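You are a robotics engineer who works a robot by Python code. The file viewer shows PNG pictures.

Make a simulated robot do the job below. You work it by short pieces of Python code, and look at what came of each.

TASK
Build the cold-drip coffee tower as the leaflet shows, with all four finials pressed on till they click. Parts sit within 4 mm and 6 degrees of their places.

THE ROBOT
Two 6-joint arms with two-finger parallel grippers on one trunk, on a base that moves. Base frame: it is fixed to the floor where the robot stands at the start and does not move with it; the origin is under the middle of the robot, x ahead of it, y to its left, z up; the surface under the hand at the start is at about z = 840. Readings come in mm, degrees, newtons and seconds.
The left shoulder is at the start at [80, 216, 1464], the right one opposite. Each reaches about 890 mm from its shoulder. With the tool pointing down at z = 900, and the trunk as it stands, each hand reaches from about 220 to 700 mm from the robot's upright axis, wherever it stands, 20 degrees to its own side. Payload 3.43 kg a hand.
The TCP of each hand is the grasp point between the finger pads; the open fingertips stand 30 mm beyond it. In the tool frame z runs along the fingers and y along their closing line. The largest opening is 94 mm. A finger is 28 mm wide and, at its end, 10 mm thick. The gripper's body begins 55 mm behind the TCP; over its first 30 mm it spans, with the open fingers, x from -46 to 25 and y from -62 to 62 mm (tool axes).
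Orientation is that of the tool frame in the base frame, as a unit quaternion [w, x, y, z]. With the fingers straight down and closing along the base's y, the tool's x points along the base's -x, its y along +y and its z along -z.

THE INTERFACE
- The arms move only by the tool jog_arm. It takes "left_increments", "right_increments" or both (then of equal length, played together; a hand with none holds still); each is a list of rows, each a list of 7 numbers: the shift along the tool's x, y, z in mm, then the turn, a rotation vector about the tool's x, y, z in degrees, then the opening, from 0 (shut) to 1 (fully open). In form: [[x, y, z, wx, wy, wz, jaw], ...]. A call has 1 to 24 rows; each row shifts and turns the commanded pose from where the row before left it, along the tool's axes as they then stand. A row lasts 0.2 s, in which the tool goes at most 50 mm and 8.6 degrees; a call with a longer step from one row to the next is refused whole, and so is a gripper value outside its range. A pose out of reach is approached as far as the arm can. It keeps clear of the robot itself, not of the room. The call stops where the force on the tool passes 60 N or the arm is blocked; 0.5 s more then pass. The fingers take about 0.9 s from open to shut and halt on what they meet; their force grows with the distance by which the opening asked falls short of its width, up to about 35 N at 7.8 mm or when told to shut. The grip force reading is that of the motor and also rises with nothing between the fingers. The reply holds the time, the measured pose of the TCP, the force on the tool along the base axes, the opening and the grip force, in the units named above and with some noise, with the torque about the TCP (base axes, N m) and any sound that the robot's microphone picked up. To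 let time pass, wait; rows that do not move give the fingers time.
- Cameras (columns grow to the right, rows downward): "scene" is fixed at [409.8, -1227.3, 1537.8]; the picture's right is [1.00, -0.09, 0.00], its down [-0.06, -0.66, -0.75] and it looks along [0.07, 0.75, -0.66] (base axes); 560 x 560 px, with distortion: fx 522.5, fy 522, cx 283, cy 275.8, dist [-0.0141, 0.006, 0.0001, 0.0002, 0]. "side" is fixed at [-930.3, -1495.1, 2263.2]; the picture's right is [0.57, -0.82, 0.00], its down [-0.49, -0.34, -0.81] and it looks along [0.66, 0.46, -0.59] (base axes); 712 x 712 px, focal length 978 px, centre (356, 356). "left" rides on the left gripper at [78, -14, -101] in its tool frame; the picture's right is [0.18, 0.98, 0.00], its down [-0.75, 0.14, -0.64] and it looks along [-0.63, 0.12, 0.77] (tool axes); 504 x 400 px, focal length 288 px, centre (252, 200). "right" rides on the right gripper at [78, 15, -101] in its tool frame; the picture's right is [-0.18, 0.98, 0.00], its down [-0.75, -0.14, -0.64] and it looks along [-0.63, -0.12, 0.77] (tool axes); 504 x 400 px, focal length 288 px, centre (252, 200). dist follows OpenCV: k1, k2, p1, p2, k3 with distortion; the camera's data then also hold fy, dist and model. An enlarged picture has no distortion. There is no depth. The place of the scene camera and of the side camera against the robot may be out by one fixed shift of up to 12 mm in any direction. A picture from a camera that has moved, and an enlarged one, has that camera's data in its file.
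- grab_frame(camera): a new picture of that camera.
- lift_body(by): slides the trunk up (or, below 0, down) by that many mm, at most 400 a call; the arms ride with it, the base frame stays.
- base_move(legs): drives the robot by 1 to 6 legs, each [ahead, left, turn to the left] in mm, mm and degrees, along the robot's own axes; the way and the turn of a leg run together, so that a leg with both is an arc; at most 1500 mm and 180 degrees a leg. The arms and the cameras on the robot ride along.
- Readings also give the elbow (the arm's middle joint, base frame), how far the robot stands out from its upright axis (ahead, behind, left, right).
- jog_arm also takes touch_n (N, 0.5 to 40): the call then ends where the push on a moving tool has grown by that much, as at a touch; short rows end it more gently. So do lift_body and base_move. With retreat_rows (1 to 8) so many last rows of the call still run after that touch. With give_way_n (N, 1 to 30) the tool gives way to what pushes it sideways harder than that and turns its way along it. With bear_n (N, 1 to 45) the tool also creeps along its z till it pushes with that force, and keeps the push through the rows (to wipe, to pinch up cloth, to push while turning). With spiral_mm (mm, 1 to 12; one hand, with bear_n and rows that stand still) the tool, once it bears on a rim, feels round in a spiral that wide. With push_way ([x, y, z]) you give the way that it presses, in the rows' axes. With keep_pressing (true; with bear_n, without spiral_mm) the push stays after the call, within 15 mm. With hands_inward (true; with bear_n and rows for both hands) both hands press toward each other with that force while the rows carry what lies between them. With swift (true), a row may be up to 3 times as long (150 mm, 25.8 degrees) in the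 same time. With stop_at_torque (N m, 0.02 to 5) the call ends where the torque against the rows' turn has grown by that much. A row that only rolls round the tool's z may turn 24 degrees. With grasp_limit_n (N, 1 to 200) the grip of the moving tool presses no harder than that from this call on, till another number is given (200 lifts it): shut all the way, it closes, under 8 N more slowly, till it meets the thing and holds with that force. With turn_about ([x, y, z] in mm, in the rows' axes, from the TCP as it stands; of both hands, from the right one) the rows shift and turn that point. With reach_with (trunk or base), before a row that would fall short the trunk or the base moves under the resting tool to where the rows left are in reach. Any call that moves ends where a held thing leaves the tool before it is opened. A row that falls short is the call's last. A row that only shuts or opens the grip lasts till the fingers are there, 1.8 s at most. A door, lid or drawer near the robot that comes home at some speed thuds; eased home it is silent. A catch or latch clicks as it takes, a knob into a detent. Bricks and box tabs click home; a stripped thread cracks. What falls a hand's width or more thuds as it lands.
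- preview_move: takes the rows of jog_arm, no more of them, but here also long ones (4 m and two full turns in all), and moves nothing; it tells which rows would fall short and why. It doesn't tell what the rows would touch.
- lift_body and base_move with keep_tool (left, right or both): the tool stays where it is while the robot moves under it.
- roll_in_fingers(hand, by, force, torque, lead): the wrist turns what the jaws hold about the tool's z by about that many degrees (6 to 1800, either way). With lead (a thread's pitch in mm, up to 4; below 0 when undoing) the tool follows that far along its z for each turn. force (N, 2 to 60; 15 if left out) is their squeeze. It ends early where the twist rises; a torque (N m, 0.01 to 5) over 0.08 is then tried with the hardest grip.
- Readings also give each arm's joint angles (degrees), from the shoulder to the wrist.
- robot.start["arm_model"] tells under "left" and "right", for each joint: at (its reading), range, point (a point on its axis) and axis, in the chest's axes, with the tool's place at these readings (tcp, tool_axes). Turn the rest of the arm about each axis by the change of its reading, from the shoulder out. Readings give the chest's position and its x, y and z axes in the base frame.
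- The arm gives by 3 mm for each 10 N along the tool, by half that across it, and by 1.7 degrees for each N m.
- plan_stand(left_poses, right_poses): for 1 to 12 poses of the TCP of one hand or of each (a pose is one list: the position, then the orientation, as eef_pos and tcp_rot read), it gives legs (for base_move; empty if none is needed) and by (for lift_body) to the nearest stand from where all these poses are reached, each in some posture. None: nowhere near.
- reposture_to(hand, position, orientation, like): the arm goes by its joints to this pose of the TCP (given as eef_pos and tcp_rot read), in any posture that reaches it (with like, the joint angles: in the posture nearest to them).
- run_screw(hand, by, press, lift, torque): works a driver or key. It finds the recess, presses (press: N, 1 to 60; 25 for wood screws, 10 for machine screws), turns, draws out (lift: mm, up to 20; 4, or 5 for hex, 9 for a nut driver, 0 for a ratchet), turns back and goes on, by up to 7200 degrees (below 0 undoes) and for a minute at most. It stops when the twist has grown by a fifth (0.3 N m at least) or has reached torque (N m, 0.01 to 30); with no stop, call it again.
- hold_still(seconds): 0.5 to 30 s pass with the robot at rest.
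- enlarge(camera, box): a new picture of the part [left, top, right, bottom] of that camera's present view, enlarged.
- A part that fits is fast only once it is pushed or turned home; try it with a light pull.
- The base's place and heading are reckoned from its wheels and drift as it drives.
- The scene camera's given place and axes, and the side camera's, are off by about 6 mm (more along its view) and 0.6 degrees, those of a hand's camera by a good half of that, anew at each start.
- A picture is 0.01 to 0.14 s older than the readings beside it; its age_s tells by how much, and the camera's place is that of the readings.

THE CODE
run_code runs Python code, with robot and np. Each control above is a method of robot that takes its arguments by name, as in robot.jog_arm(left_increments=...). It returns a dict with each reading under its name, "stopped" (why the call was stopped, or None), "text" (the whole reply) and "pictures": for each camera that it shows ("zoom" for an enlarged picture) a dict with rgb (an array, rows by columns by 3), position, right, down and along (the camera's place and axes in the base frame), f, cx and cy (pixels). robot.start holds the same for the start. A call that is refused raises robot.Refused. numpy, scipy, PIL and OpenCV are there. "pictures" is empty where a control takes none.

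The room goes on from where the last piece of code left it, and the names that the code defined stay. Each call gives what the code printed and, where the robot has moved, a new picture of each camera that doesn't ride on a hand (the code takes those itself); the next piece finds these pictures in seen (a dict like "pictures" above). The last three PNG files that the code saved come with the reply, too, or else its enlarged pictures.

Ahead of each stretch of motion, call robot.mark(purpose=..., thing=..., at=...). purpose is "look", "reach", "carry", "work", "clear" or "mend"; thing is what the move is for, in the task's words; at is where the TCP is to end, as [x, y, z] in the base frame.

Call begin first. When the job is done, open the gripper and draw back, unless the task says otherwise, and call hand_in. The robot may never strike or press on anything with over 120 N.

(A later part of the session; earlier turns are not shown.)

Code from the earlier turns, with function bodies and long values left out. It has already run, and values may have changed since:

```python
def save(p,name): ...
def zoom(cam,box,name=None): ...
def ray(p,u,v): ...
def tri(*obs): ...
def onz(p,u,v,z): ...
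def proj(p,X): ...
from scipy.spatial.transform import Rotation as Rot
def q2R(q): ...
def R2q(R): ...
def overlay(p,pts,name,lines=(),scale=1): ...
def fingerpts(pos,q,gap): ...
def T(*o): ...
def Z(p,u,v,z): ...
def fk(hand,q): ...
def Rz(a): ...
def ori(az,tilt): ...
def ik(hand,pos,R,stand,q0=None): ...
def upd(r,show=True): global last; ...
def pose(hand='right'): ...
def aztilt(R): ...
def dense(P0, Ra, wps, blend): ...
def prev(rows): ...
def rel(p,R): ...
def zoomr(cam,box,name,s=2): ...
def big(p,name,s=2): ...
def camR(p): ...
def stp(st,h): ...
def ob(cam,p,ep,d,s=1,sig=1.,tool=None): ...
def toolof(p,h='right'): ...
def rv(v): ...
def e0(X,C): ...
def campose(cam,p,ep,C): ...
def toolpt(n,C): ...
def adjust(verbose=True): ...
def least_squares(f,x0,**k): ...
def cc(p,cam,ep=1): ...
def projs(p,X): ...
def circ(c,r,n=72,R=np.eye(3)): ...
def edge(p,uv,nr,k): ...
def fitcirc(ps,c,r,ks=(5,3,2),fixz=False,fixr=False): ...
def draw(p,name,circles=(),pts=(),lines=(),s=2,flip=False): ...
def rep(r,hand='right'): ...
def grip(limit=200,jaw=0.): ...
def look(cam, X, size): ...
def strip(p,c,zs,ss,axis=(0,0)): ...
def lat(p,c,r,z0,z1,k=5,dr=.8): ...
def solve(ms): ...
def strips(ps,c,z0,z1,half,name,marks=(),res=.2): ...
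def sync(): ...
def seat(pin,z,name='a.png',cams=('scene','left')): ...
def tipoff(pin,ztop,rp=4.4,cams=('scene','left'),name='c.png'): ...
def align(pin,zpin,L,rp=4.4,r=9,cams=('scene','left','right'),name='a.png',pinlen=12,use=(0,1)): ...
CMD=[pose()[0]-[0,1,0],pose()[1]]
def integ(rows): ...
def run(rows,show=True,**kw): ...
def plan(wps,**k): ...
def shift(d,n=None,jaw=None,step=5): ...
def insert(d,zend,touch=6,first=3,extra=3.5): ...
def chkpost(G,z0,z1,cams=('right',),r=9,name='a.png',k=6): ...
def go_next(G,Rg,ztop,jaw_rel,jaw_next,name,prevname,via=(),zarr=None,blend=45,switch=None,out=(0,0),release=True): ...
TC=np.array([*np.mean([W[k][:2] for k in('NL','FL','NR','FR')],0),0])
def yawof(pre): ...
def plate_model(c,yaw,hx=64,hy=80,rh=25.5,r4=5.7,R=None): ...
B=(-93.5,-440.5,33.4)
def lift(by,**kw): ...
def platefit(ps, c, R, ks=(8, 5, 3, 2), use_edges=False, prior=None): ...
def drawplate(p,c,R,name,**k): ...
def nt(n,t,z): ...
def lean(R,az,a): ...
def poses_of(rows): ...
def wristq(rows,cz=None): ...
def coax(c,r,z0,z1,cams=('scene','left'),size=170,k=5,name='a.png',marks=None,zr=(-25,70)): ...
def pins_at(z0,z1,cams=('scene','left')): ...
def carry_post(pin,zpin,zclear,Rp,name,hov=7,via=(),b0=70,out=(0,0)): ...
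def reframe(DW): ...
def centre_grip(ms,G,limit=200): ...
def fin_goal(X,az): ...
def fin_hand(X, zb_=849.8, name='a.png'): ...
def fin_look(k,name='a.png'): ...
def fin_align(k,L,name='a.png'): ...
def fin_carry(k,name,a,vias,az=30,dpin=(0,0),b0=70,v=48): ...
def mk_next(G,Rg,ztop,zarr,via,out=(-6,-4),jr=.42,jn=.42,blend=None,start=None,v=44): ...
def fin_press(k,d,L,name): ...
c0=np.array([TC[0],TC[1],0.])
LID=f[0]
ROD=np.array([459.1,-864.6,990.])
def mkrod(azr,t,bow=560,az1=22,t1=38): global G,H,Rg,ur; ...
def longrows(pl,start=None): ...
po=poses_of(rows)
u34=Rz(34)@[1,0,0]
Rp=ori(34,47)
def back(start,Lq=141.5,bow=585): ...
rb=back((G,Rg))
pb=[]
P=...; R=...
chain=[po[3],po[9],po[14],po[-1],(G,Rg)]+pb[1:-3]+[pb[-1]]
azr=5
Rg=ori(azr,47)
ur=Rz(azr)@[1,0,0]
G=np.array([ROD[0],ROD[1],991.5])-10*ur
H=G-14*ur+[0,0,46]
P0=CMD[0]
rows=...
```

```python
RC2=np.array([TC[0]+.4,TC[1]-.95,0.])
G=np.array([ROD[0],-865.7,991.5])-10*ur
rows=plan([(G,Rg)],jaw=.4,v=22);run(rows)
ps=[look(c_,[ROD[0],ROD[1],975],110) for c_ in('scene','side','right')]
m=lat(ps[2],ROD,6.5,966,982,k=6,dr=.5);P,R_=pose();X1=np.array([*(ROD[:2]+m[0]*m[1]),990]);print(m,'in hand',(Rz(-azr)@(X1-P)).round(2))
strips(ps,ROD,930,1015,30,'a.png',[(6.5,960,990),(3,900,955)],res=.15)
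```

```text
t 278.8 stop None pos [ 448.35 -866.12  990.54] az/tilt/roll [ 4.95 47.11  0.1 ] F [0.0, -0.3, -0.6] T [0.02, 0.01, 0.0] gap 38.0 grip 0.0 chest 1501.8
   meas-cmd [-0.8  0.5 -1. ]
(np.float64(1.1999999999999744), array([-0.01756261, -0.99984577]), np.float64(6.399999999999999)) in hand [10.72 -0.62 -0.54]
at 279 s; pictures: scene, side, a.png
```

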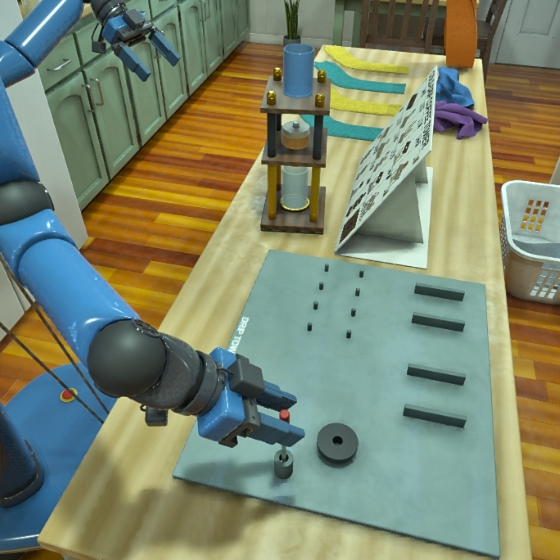

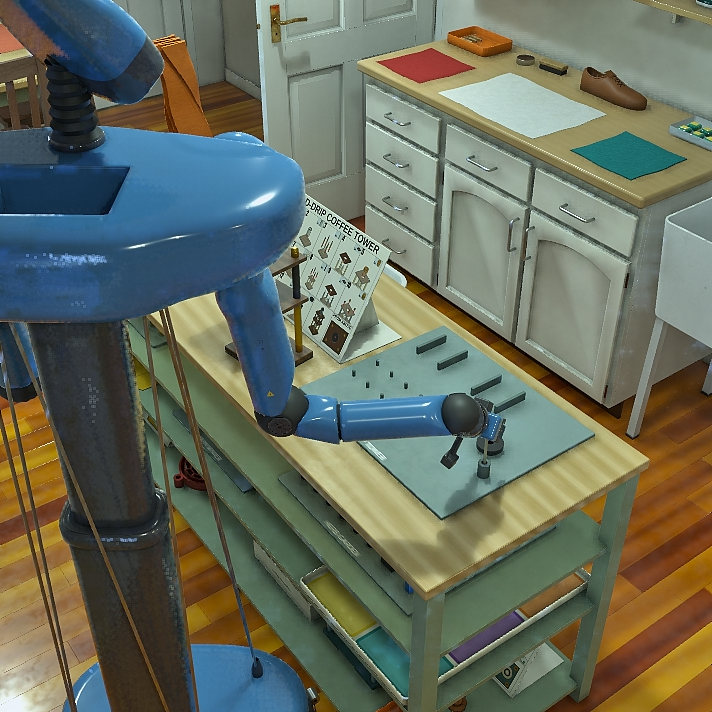

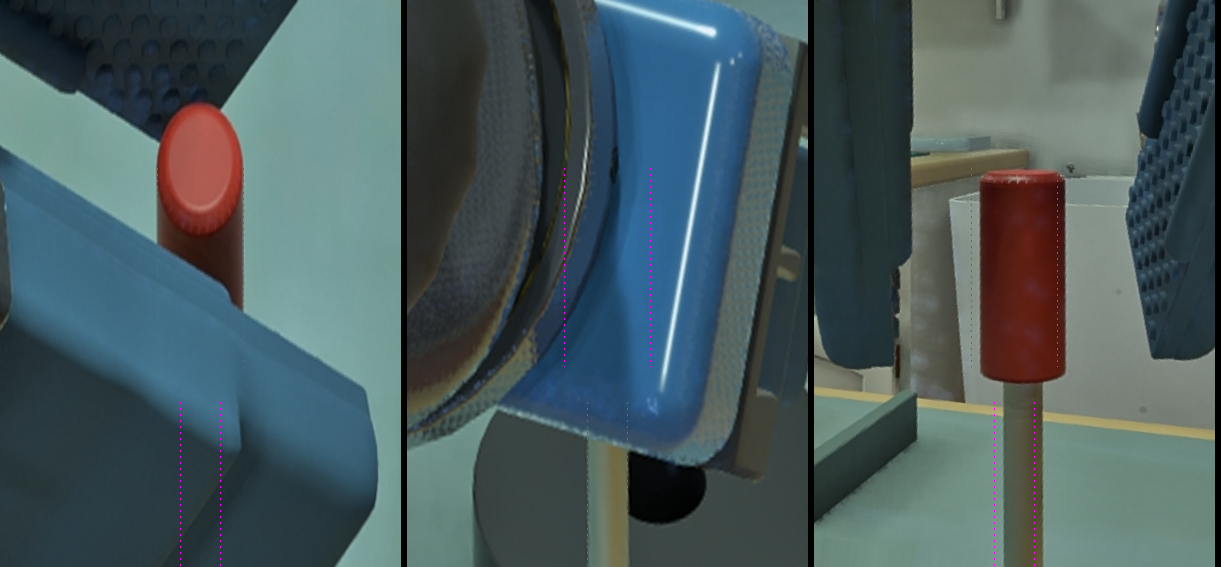

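```python
r=grip(200)
ps=[look(c_,[ROD[0],ROD[1],935],170) for c_ in('scene','side','right')]
for p in ps: print([np.round(lat(p,ROD,3,a,b,k=4,dr=.3)[0],2) for a,b in((892,905),(910,925),(935,955))])
strips(ps,ROD,850,1010,22,'a.png',[(6.5,960,990),(3,890,955)],res=.18)
```

```text
t 279.8 stop None pos [ 448.44 -866.2   990.53] az/tilt/roll [ 4.88 47.1   0.11] F [0.2, -0.4, 0.2] T [0.02, 0.02, 0.02] gap 11.6 grip 34.9 chest 1501.8
   meas-cmd [-0.5  0.3 -0.7]
[np.float64(-0.0), np.float64(0.1), np.float64(1.7)]
[np.float64(0.35), np.float64(0.35), np.float64(0.35)]
[np.float64(1.55), np.float64(1.65), np.float64(1.8)]
at 280 s; pictures: scene, side, a.png
```

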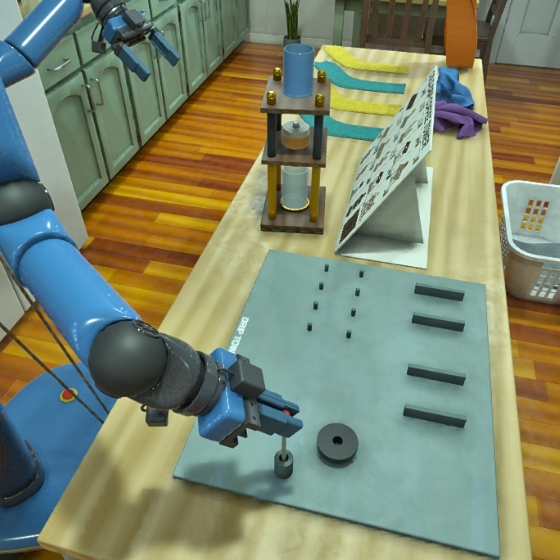

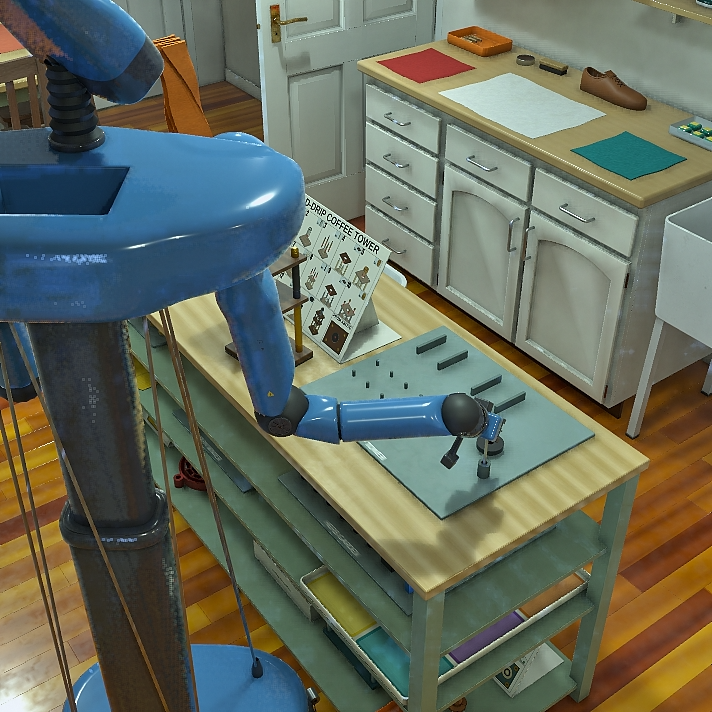

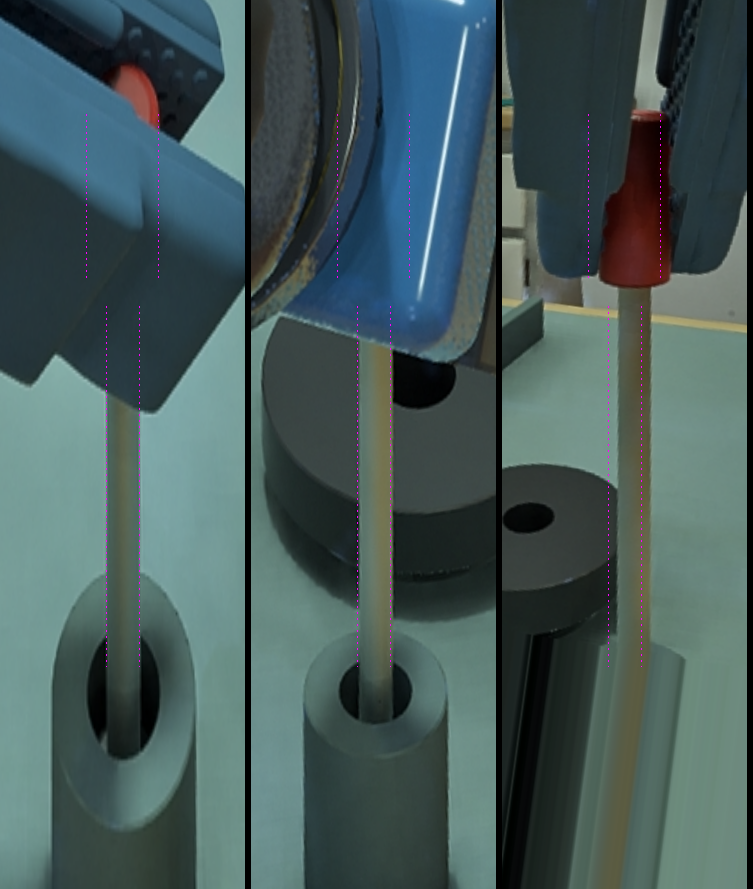

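```python
Lq=pose()[0][2]-850;u34=Rz(34)@[1,0,0];Rp=ori(34,47)
robot.mark(purpose='carry',thing='valve rod',at=[float(RC2[0]-10.7*u34[0]),float(RC2[1]-10.7*u34[1]),1245.])
rows=[shift([0,0,z_],n=1)[0] for z_ in(5,9,13,14,12,7)]
r=run(rows)
ps=[look(c_,[ROD[0],ROD[1],950],200) for c_ in('scene','side')]
strips(ps,ROD,840,1030,22,'a.png',[(6,910,935),(3,940,1000)],res=.18)
for p in ps: print([np.round(lat(p,ROD,r_,a,b,k=4,dr=dr)[::2],2) for r_,a,b,dr in((6,918,926,1),(3,945,960,.3),(3,965,980,.3))])
```

```text
t 281.5 stop None pos [ 446.64 -865.6  1050.95] az/tilt/roll [ 4.93 47.08  0.11] F [0.0, 0.1, -0.6] T [0.02, 0.04, 0.02] gap 11.6 grip 35.5 chest 1501.8
   meas-cmd [-2.2  0.8 -0.1]
[array([-2.3,  6. ]), array([-2.35,  3.  ]), array([-2.35,  3.  ])]
[array([-0.65,  6.  ]), array([-0.65,  3.1 ]), array([-0.7,  3. ])]
at 281 s; pictures: scene, side, a.png
```

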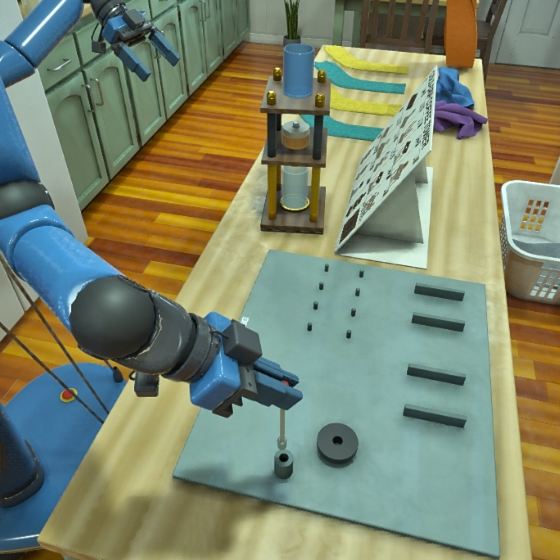

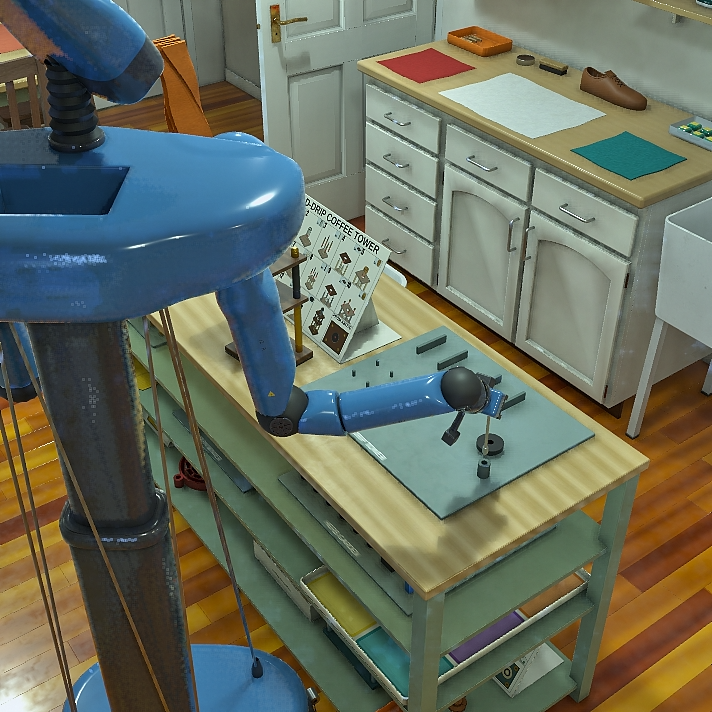

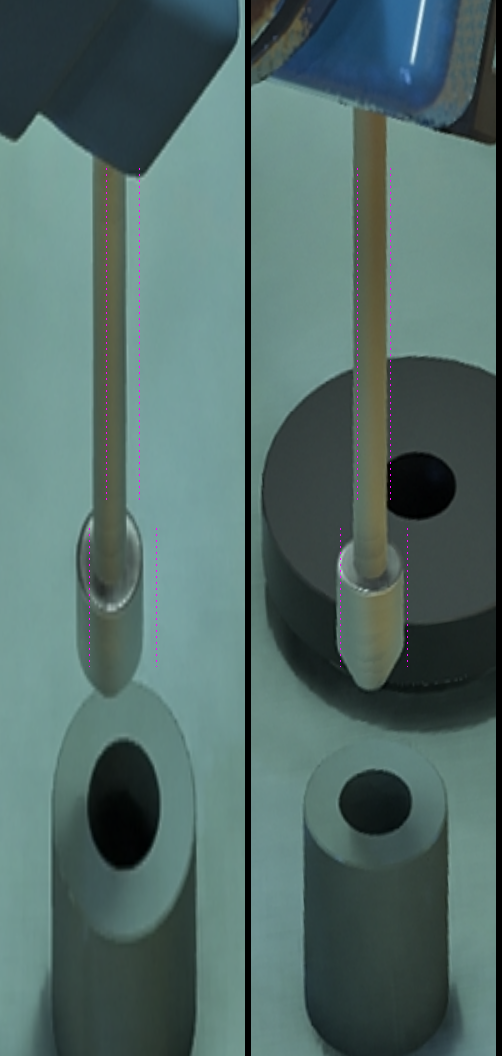

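```python
Lq=141.5;base=np.array([RC2[0],RC2[1],0])-10.7*u34
top=base+[0,0,1209.6+24+Lq];hov=base+[0,0,1130.5+10+Lq]
rows=plan([([565,-650,1215],ori(14,47)),([585,-400,top[2]-8],ori(25,47)),(top,Rp),(hov,Rp)],jaw=0,blend=[110,90,22],v=47)
for p_ in poses_of(rows):
    az_=aztilt(p_[1])[0];tip=p_[0]+10.7*(Rz(az_)@[1,0,0])-[0,0,Lq];print(p_[0].round(0),'tip',tip.round(0),'from axis',round(np.hypot(*(tip-RC2)[:2])))
print(wristq(rows));prev(rows)
```

```text
[ 452. -860. 1056.] tip [ 462. -859.  914.] from axis 642
[ 461. -843. 1068.] tip [ 471. -842.  927.] from axis 625
[ 475. -817. 1088.] tip [ 485. -816.  947.] from axis 597
[ 493. -784. 1114.] tip [ 503. -782.  972.] from axis 562
[ 511. -750. 1139.] tip [ 522. -748.  998.] from axis 527
[ 529. -716. 1165.] tip [ 540. -714. 1024.] from axis 492
[ 545. -680. 1191.] tip [ 555. -678. 1049.] from axis 456
[ 557. -644. 1216.] tip [ 567. -641. 1075.] from axis 419
[ 566. -606. 1241.] tip [ 576. -603. 1100.] from axis 382
[ 572. -567. 1266.] tip [ 582. -564. 1124.] from axis 343
[ 575. -527. 1290.] tip [ 585. -524. 1148.] from axis 304
[ 578. -488. 1314.] tip [ 588. -484. 1172.] from axis 265
[ 580. -448. 1336.] tip [ 590. -443. 1195.] from axis 225
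[ 578. -405. 1354.] tip [ 588. -400. 1213.] from axis 183
[ 572. -360. 1366.] tip [ 582. -356. 1224.] from axis 138
[ 562. -316. 1371.] tip [ 572. -310. 1230.] from axis 91
[ 551. -271. 1373.] tip [ 560. -265. 1232.] from axis 45
[ 540. -231. 1366.] tip [ 549. -225. 1224.] from axis 3
[ 539. -228. 1331.] tip [ 548. -222. 1189.] from axis 0
[ 539. -228. 1305.] tip [ 548. -222. 1163.] from axis 0
[ 539. -228. 1289.] tip [ 548. -222. 1147.] from axis 0
[ 539. -228. 1282.] tip [ 548. -222. 1141.] from axis 0
[(-81, 0.0), (-82, 0.0), (-83, 0.0), (-84, 0.0), (-86, 0.0), (-88, 0.0), (-91, 0.0), (-94, 0.0), (-98, 0.0), (-101, 0.0), (-105, 0.0), (-108, 0.0), (-111, 0.0), (-112, 0.0), (-113, 0.0), (-112, 0.0), (-111, 0.0), (-108, 0.0), (-103, 0.0), (-99, 0.0), (-96, 0.0), (-95, 0.0)]
22 rows: every row is in reach
at 281 s; pictures: scene, side
```

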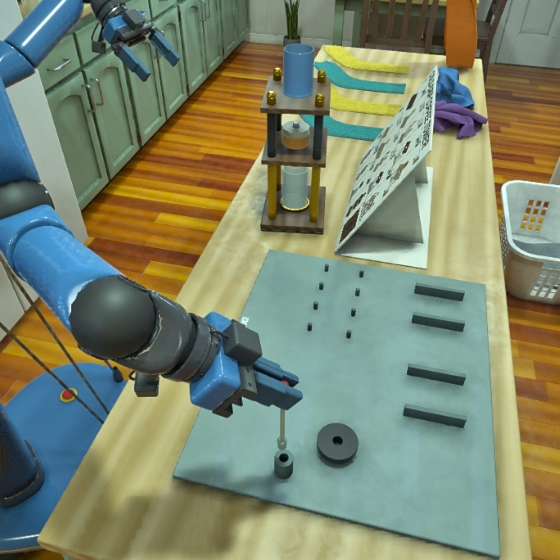

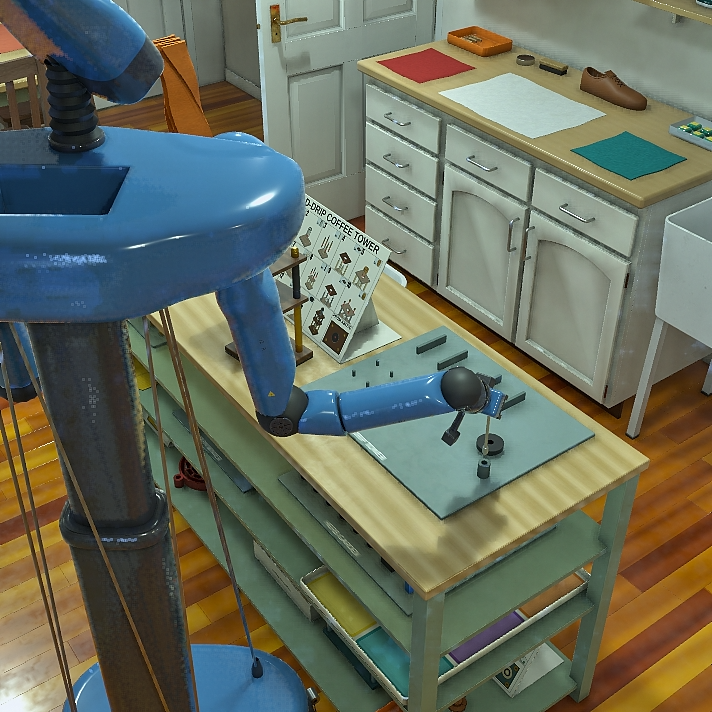

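```python
top=base+[0,0,1209.6+15+Lq]
rows=plan([([565,-650,1215],ori(14,47)),([585,-400,top[2]],ori(25,47)),(top,Rp)],jaw=0,blend=[110,90],v=47)
for p_ in poses_of(rows)[-8:]:
    az_=aztilt(p_[1])[0];tip=p_[0]+10.7*(Rz(az_)@[1,0,0])-[0,0,Lq];print('tip',tip.round(0),'from axis',round(np.hypot(*(tip-RC2)[:2])))
if 'every row' in prev(rows):
    r=run(rows);zt=pose()[0][2]-Lq
    ps=[look(c_,[RC2[0],RC2[1],1235],170) for c_ in('scene','left','right')]
    for p in ps: print([np.round(lat(p,RC2,r_,a,b,k=6,dr=dr)[::2],2) for r_,a,b,dr in((6,zt+10,zt+17,.4),(3,zt+25,zt+40,.3),(3,zt+60,zt+75,.3),(29.5,1185,1203,.5))],lat(p,RC2,3,zt+25,zt+40)[1].round(2))
    strips(ps,RC2,1170,zt+110,36,'a.png',[(6,zt,zt+20),(3,zt+20,zt+110),(29.5,1170,1209.6)],res=.2)
```

```text
tip [ 590. -439. 1196.] from axis 221
tip [ 588. -395. 1212.] from axis 177
tip [ 581. -349. 1222.] from axis 131
tip [ 570. -305. 1225.] from axis 86
tip [ 561. -270. 1225.] from axis 50
tip [ 554. -244. 1225.] from axis 23
tip [ 550. -228. 1225.] from axis 7
tip [ 548. -222. 1225.] from axis 0
20 rows: every row is in reach
t 285.8 stop None pos [ 539.71 -228.14 1365.22] az/tilt/roll [33.76 46.81 -0.08] F [1.0, -0.1, -0.8] T [0.0, -0.02, 0.01] gap 11.6 grip 35.3 chest 1501.8
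   meas-cmd [ 0.7 -0.1 -0.9]
[array([0.2, 6. ]), array([0.3, 3. ]), array([-0.15,  3.3 ]), array([-0.15, 29.4 ])] [ 0.99 -0.13]
[array([-0.1,  6. ]), array([-3.85,  3.2 ]), array([1.45, 2.9 ]), array([-0. , 29.4])] [-0.52 -0.86]
[array([-0.1,  5.6]), array([2.75, 2.8 ]), array([1.25, 2.9 ]), array([-2.25, 29.4 ])] [ 0.46 -0.89]
at 286 s; pictures: scene, side, a.png
```

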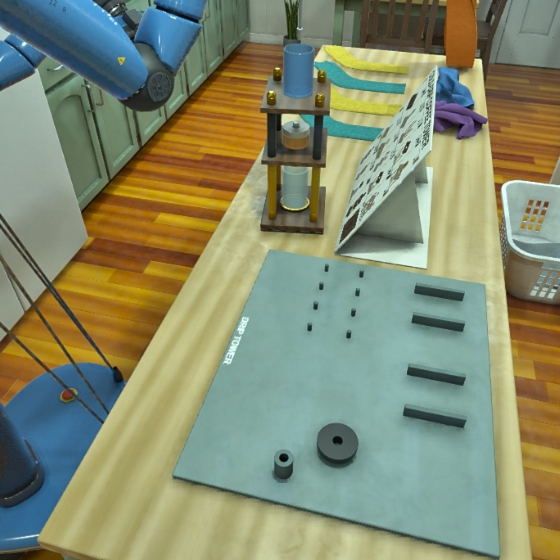

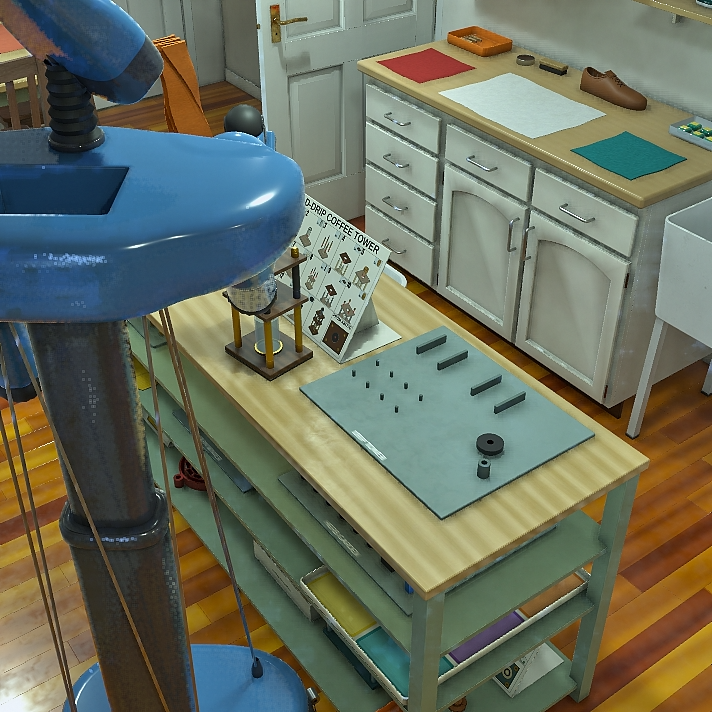

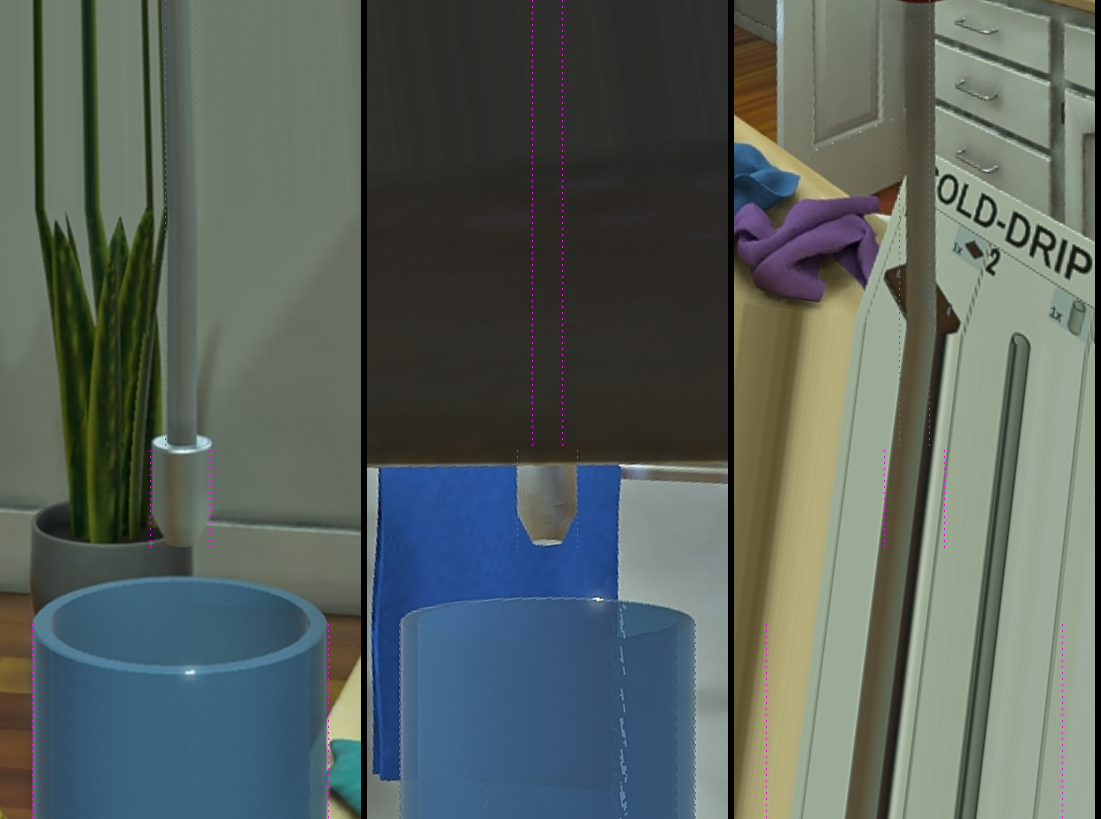

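```python
Lq=140.3;P=pose()[0]
rows=plan([(CMD[0]+[-.3,0,(1130.5+7+Lq)-P[2]],None)],jaw=0,v=30);r=run(rows);zt=pose()[0][2]-Lq;print('tip',zt)
ps=[look(c_,[RC2[0],RC2[1],1175],170) for c_ in('scene','left')]
for p in ps: print([np.round(lat(p,RC2,r_,a,b,k=4,dr=dr)[::2],2) for r_,a,b,dr in((6,zt+9,zt+16,.3),(3,zt+25,zt+45,.3),(3,1222,1236,.3),(29.5,1165,1200,.5))],lat(p,RC2,3,zt+25,zt+40)[1].round(2))
strips(ps,RC2,1092,1245,36,'a.png',[(6,zt,zt+20),(3,zt+20,zt+110),(29.5,1130,1209.6),(6.5,1104,1130)],res=.16)
```

```text
t 287.2 stop None pos [ 540.84 -225.64 1278.06] az/tilt/roll [33.79 46.83 -0.07] F [-0.1, 0.5, 0.2] T [0.0, 0.0, 0.03] gap 11.6 grip 35.2 chest 1501.8
   meas-cmd [ 1.9  2.4 -0.4]
tip 1137.76
[array([0.55, 6.  ]), array([0.6, 3. ]), array([0.4, 2.7]), array([-0.2, 29.4])] [ 0.99 -0.13]
[array([-2.3,  5.8]), array([-2.55,  3.  ]), array([-2.85,  3.  ]), array([-0. , 29.4])] [-0.52 -0.86]
at 287 s; pictures: scene, side, a.png
```

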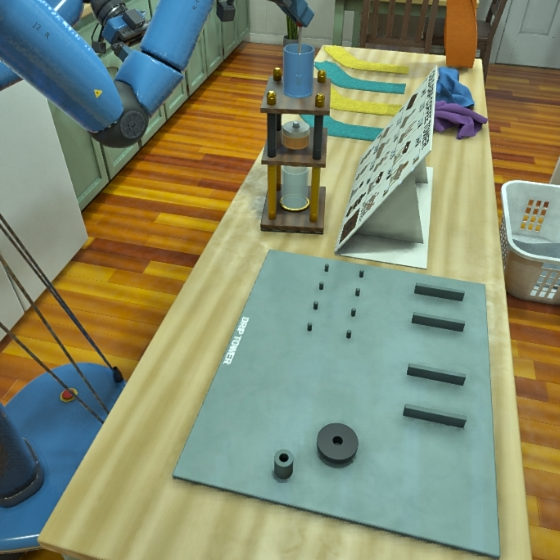

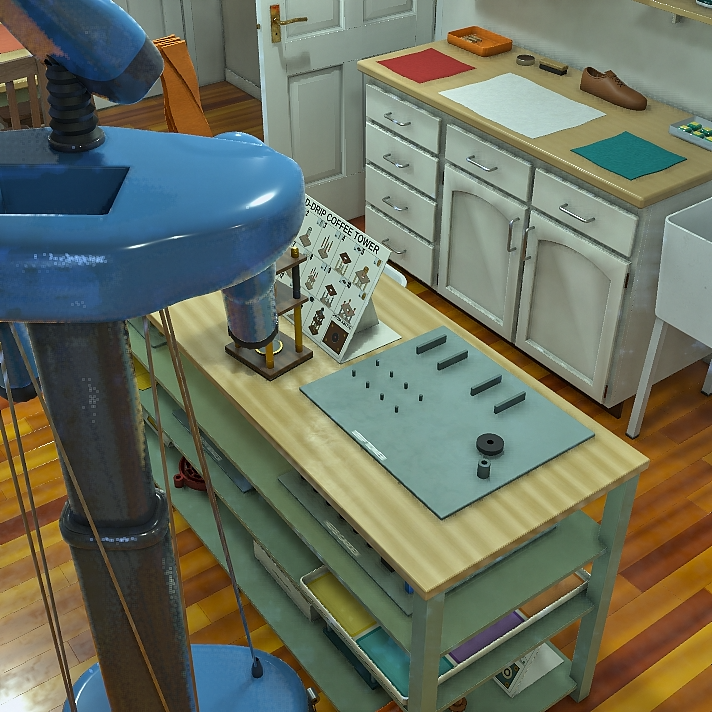

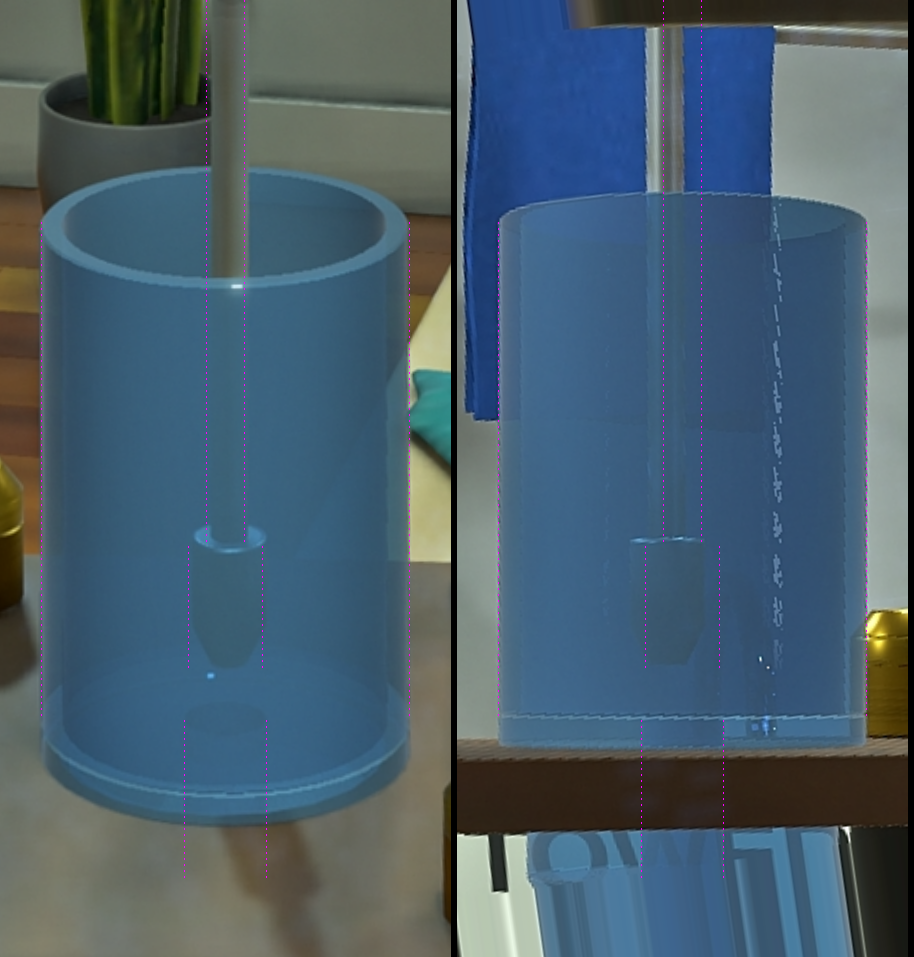

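```python
d,e=solve([(.75,np.array([.99,-.13])),(-2.4,np.array([-.52,-.86]))]);print(d)
r=insert(d,1104+Lq,touch=4,first=3,extra=3);zt=pose()[0][2]-Lq;print('tip',zt)
ps=[look(c_,[RC2[0],RC2[1],1165],200) for c_ in('scene','left')]
for p in ps: print([np.round(lat(p,RC2,r_,a,b,k=4,dr=dr)[::2],2) for r_,a,b,dr in((3,1140,1160,.3),(3,1175,1195,.3),(29.5,1165,1200,.5))])
strips(ps,RC2,1088,1255,36,'a.png',[(6,zt,zt+20),(3,zt+20,zt+110),(29.5,1130,1209.6)],res=.16)
```

```text
[1.04 2.16]
t 289.9 stop stopped in row 10 (right hand): the force on the tool changed by as much as was asked; the commanded pose now lies on the row's line, as far along as the tool got pos [ 540.16 -228.58 1245.75] az/tilt/roll [33.82 46.78 -0.03] F [-0.1, -0.5, 0.9] T [-0.02, 0.06, 0.02] gap 11.6 grip 35.2 chest 1501.8
   ["stopped in row 10 (right hand): the force on the tool changed by as much as was asked; the commanded pose now lies on the row's line, as far along as the tool got"]
   meas-cmd [1.8 1.  4.1]
tip 1105.45
[array([0.3, 2.9]), array([0.5, 3. ]), array([ 0.1, 29.4])]
[array([0.15, 3.  ]), array([-0.1,  3. ]), array([-0.15, 29.5 ])]
at 290 s; pictures: scene, side, a.png
```

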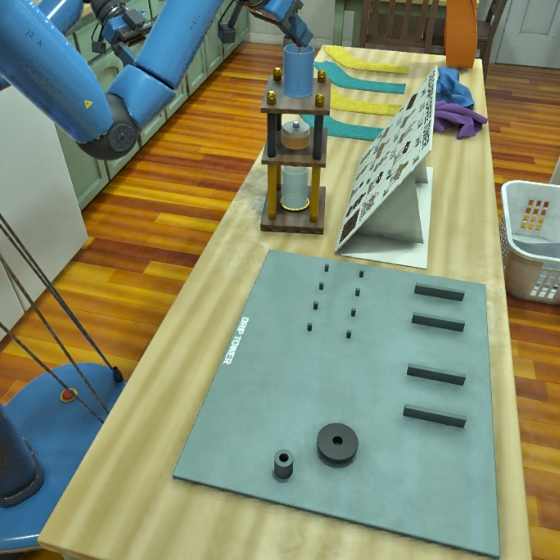

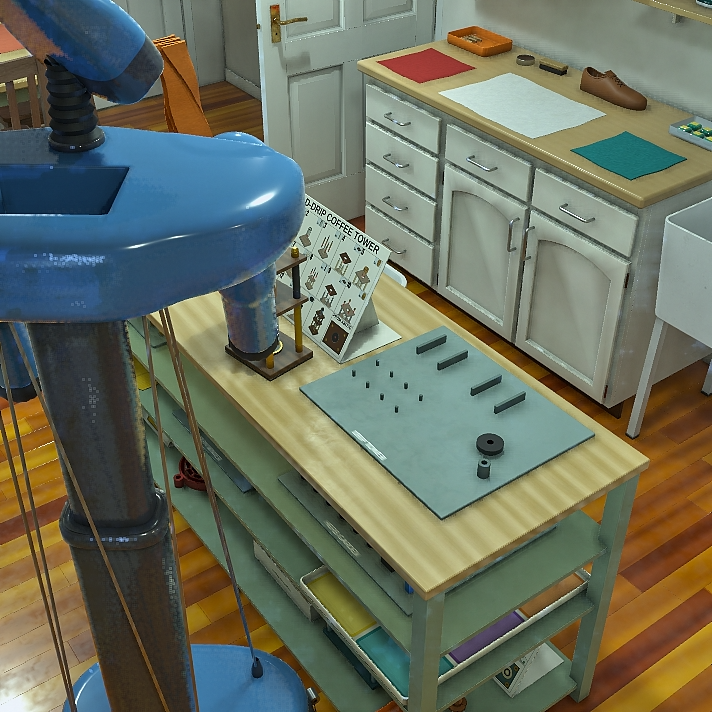

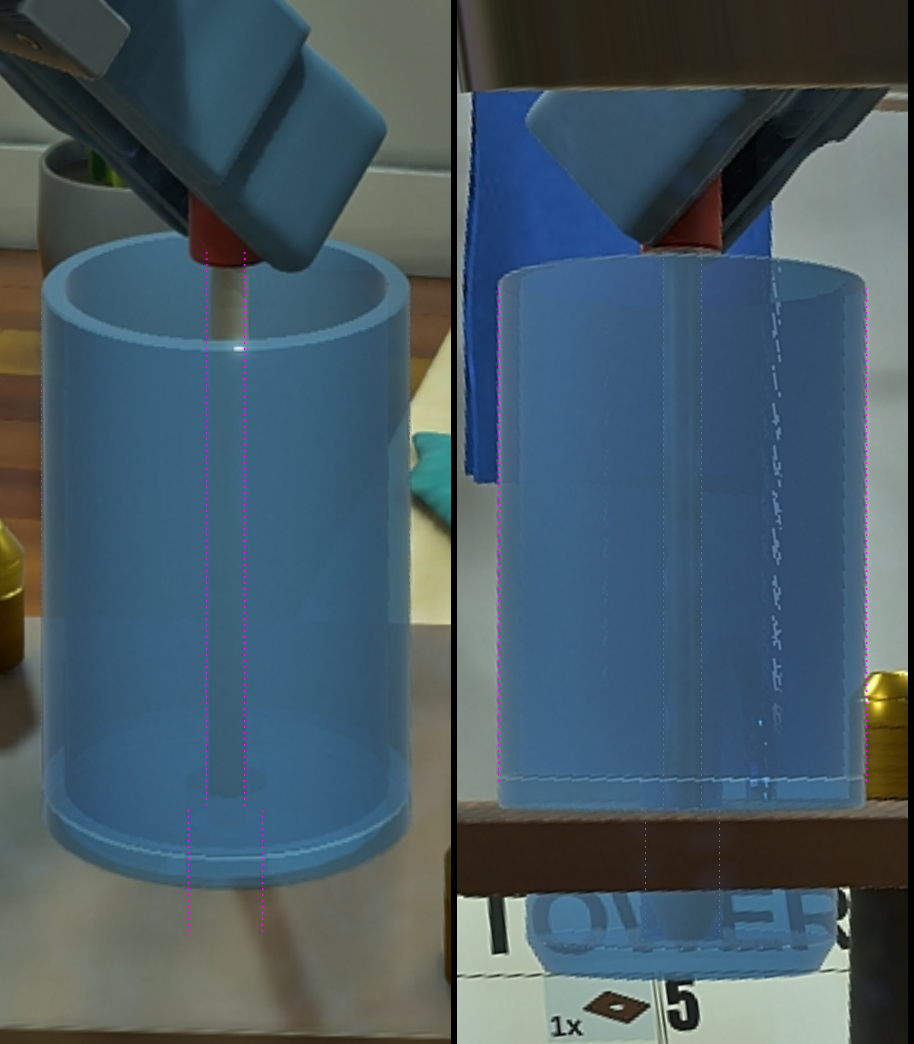

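```python
azl=-12;tl=39;Rl=ori(azl,tl);ul=Rz(azl)@[1,0,0];u32=Rz(32)@[1,0,0];Rq=ori(32,tl)
al=30*np.sin(np.radians(tl))-14*np.cos(np.radians(tl));dl=30*np.cos(np.radians(tl))+14*np.sin(np.radians(tl));print(al,dl)
G=np.array([LID[0],LID[1]-.6,858.6+dl])-al*ul;H=G+[0,0,32]
def mklid():
    P0=CMD[0]
    rows=plan([([P0[0]-12,P0[1]-8,1298],None),([570,-520,1215],ori(15,42)),(H+[0,12,60],Rl),(H,Rl)],jaw=.35,blend=[22,110,55],v=48)
    for i,r_ in enumerate(rows): r_[6]=.35 if i<6 else .9
    return rows
rows=mklid();po=poses_of(rows);print([p_[0].round(0).tolist() for p_ in po]);print(wristq(rows));prev(rows)
def backlid(start,Ll):
    tg=np.array([RC2[0],RC2[1],1244.8+7+Ll])-al*u32
    return plan([(start[0]+[0,8,70],None),([580,-420,tg[2]+2],ori(22,tl)),(tg+[0,0,12],Rq),(tg,Rq)],jaw=0,blend=[55,120,12],v=48,start=start)
rb=backlid((G,Rl),G[2]-850);P,R=G,Rl;pb=[]
for r_ in rb: P=P+R@np.array(r_[:3]);R=R@rv(r_[3:6]);pb.append((P,R))
print(len(rb),[p_[0].round(0).tolist() for p_ in pb]);print([int(ik('right',p_[0],p_[1],(*B,1502))[0][5]) for p_ in pb])
prev(longrows([po[3],po[10],po[-1],(G,Rl)]+pb[2:-2]+[pb[-1]]))
```

```text
7.999568271097528 32.12486431840685
[[537.0, -230.0, 1254.0], [533.0, -233.0, 1274.0], [530.0, -255.0, 1293.0], [536.0, -297.0, 1280.0], [543.0, -341.0, 1268.0], [549.0, -384.0, 1255.0], [556.0, -428.0, 1242.0], [561.0, -471.0, 1227.0], [563.0, -512.0, 1208.0], [563.0, -553.0, 1186.0], [561.0, -591.0, 1160.0], [556.0, -627.0, 1133.0], [552.0, -664.0, 1105.0], [547.0, -700.0, 1078.0], [543.0, -736.0, 1050.0], [538.0, -772.0, 1022.0], [534.0, -804.0, 994.0], [532.0, -822.0, 966.0], [532.0, -831.0, 943.0], [532.0, -835.0, 929.0], [532.0, -836.0, 923.0]]
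[(-91, 0.0), (-95, 0.0), (-101, 0.0), (-101, 0.0), (-101, 0.0), (-100, 0.0), (-100, 0.0), (-98, 0.0), (-96, 0.0), (-92, 0.0), (-89, 0.0), (-84, 0.0), (-80, 0.0), (-76, 0.0), (-71, 0.0), (-67, 0.0), (-63, 0.0), (-58, 0.0), (-54, 0.0), (-52, 0.0), (-50, 0.0)]
21 rows: every row is in reach
21 [[532.0, -835.0, 899.0], [532.0, -832.0, 920.0], [533.0, -820.0, 953.0], [536.0, -793.0, 989.0], [540.0, -758.0, 1018.0], [544.0, -722.0, 1047.0], [548.0, -686.0, 1077.0], [553.0, -650.0, 1106.0], [557.0, -615.0, 1135.0], [561.0, -579.0, 1165.0], [565.0, -543.0, 1194.0], [570.0, -507.0, 1223.0], [572.0, -470.0, 1250.0], [573.0, -429.0, 1272.0], [570.0, -386.0, 1289.0], [564.0, -341.0, 1298.0], [556.0, -298.0, 1301.0], [549.0, -265.0, 1303.0], [544.0, -240.0, 1304.0], [541.0, -227.0, 1299.0], [541.0, -226.0, 1293.0]]
[-46, -51, -57, -63, -68, -73, -77, -82, -87, -92, -97, -102, -106, -109, -111, -111, -110, -109, -108, -106, -105]
22 rows: every row is in reach
at 290 s; pictures: scene, side
```

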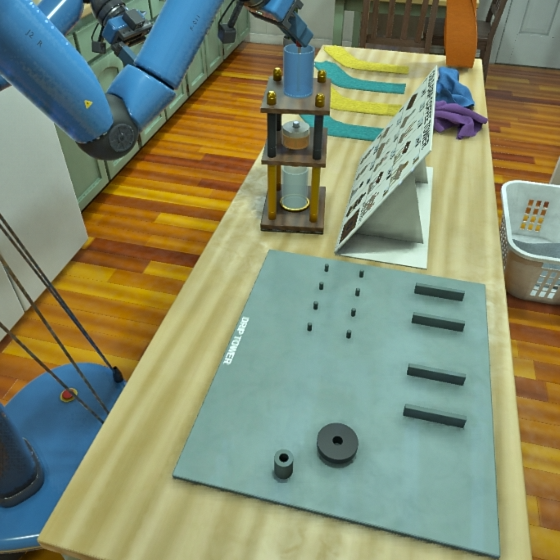

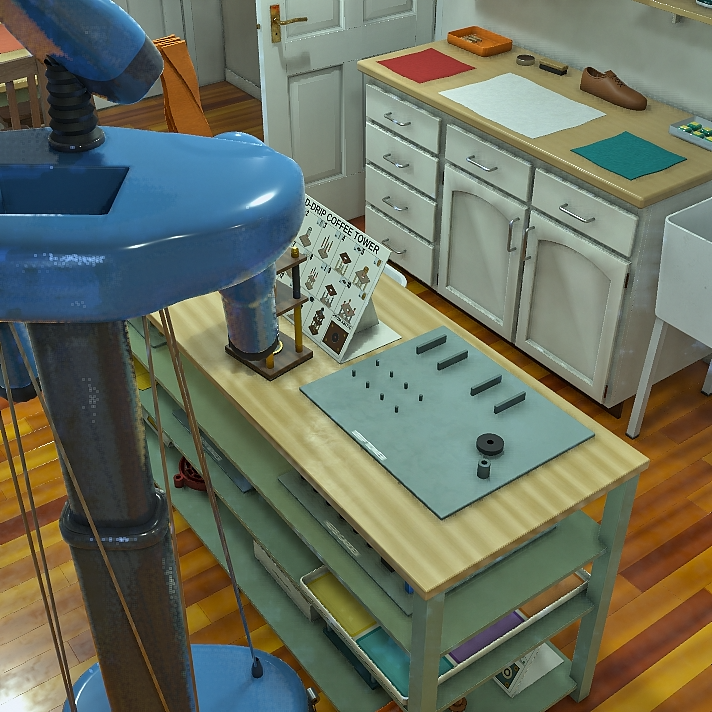

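```python
P0=pose()[0].copy()
robot.mark(purpose='clear',thing='valve rod',at=[float(P0[0]-12),float(P0[1]-8),1305.])
run([[0,0,0,0,0,0,.48]]);CMD[0][2]=pose()[0][2];P0=CMD[0]
rows=plan([([P0[0]-13,P0[1]-8,1308],None),([570,-520,1218],ori(15,42)),(H+[0,12,60],Rl),(H,Rl)],jaw=.48,blend=[20,110,55],v=48)
for i,r_ in enumerate(rows): r_[6]=.48 if i<6 else .9
print([p_[0].round(0).tolist() for p_ in poses_of(rows)[:6]])
if 'every row' in prev(rows):
    robot.mark(purpose='reach',thing='black lid',at=[float(x) for x in G]);run(rows)
    kr=look('right',[LID[0],LID[1],866],130)
    f=fitcirc([kr],LID[:3],29.2,ks=(12,6,3),fixz=True,fixr=True);fh=fitcirc([kr],f[0][:3],7.5,ks=(8,4,2),fixz=True,fixr=True);print(f,fh)
    draw(kr,'a.png',[f[0],fh[0]],flip=True)
    pt=[look(c_,[RC2[0],RC2[1],1190],200) for c_ in('scene','left')]
    for p in pt: print([np.round(lat(p,RC2,r_,a,b,k=5,dr=dr)[::2],2) for r_,a,b,dr in((3,1140,1160,.3),(3,1175,1195,.3),(6.5,1220,1236,.3),(29.5,1165,1200,.5))])
    strips(pt,RC2,1095,1260,36,'b.png',[(6.5,1214.6,1244.6),(3,1130,1214),(29.5,1130,1209.6)],res=.16)
```

```text
t 290.8 stop None pos [ 539.3  -228.98 1244.87] az/tilt/roll [33.82 46.76 -0.03] F [-0.5, 0.1, -0.5] T [0.0, -0.01, 0.02] gap 44.6 grip 0.1 chest 1501.8
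   meas-cmd [ 0.   0.1 -0.9]
[[538.0, -230.0, 1253.0], [533.0, -233.0, 1274.0], [528.0, -245.0, 1303.0], [534.0, -289.0, 1292.0], [541.0, -333.0, 1278.0], [548.0, -377.0, 1264.0]]
21 rows: every row is in reach
t 295.6 stop None pos [ 532.36 -838.98  924.82] az/tilt/roll [-11.95  38.92  -0.07] F [-0.2, 0.3, -0.2] T [-0.01, 0.03, -0.03] gap 85.1 grip 0.1 chest 1501.8
   meas-cmd [ 0.7 -3.2  2.1]
(array([ 535.77, -837.24,  869.93,   28.66]), 0.23) (array([ 536.31, -837.41,  869.93,    7.25]), 0.04)
[array([-0.2,  2.9]), array([-0.1,  3. ]), array([-0.45,  6.4 ]), array([-0.25, 29.4 ])]
[array([-0.5,  2.7]), array([0.5, 3.1]), array([0.3, 6.4]), array([ 0.15, 29.4 ])]
at 296 s; pictures: scene, side, a.png, b.png
```

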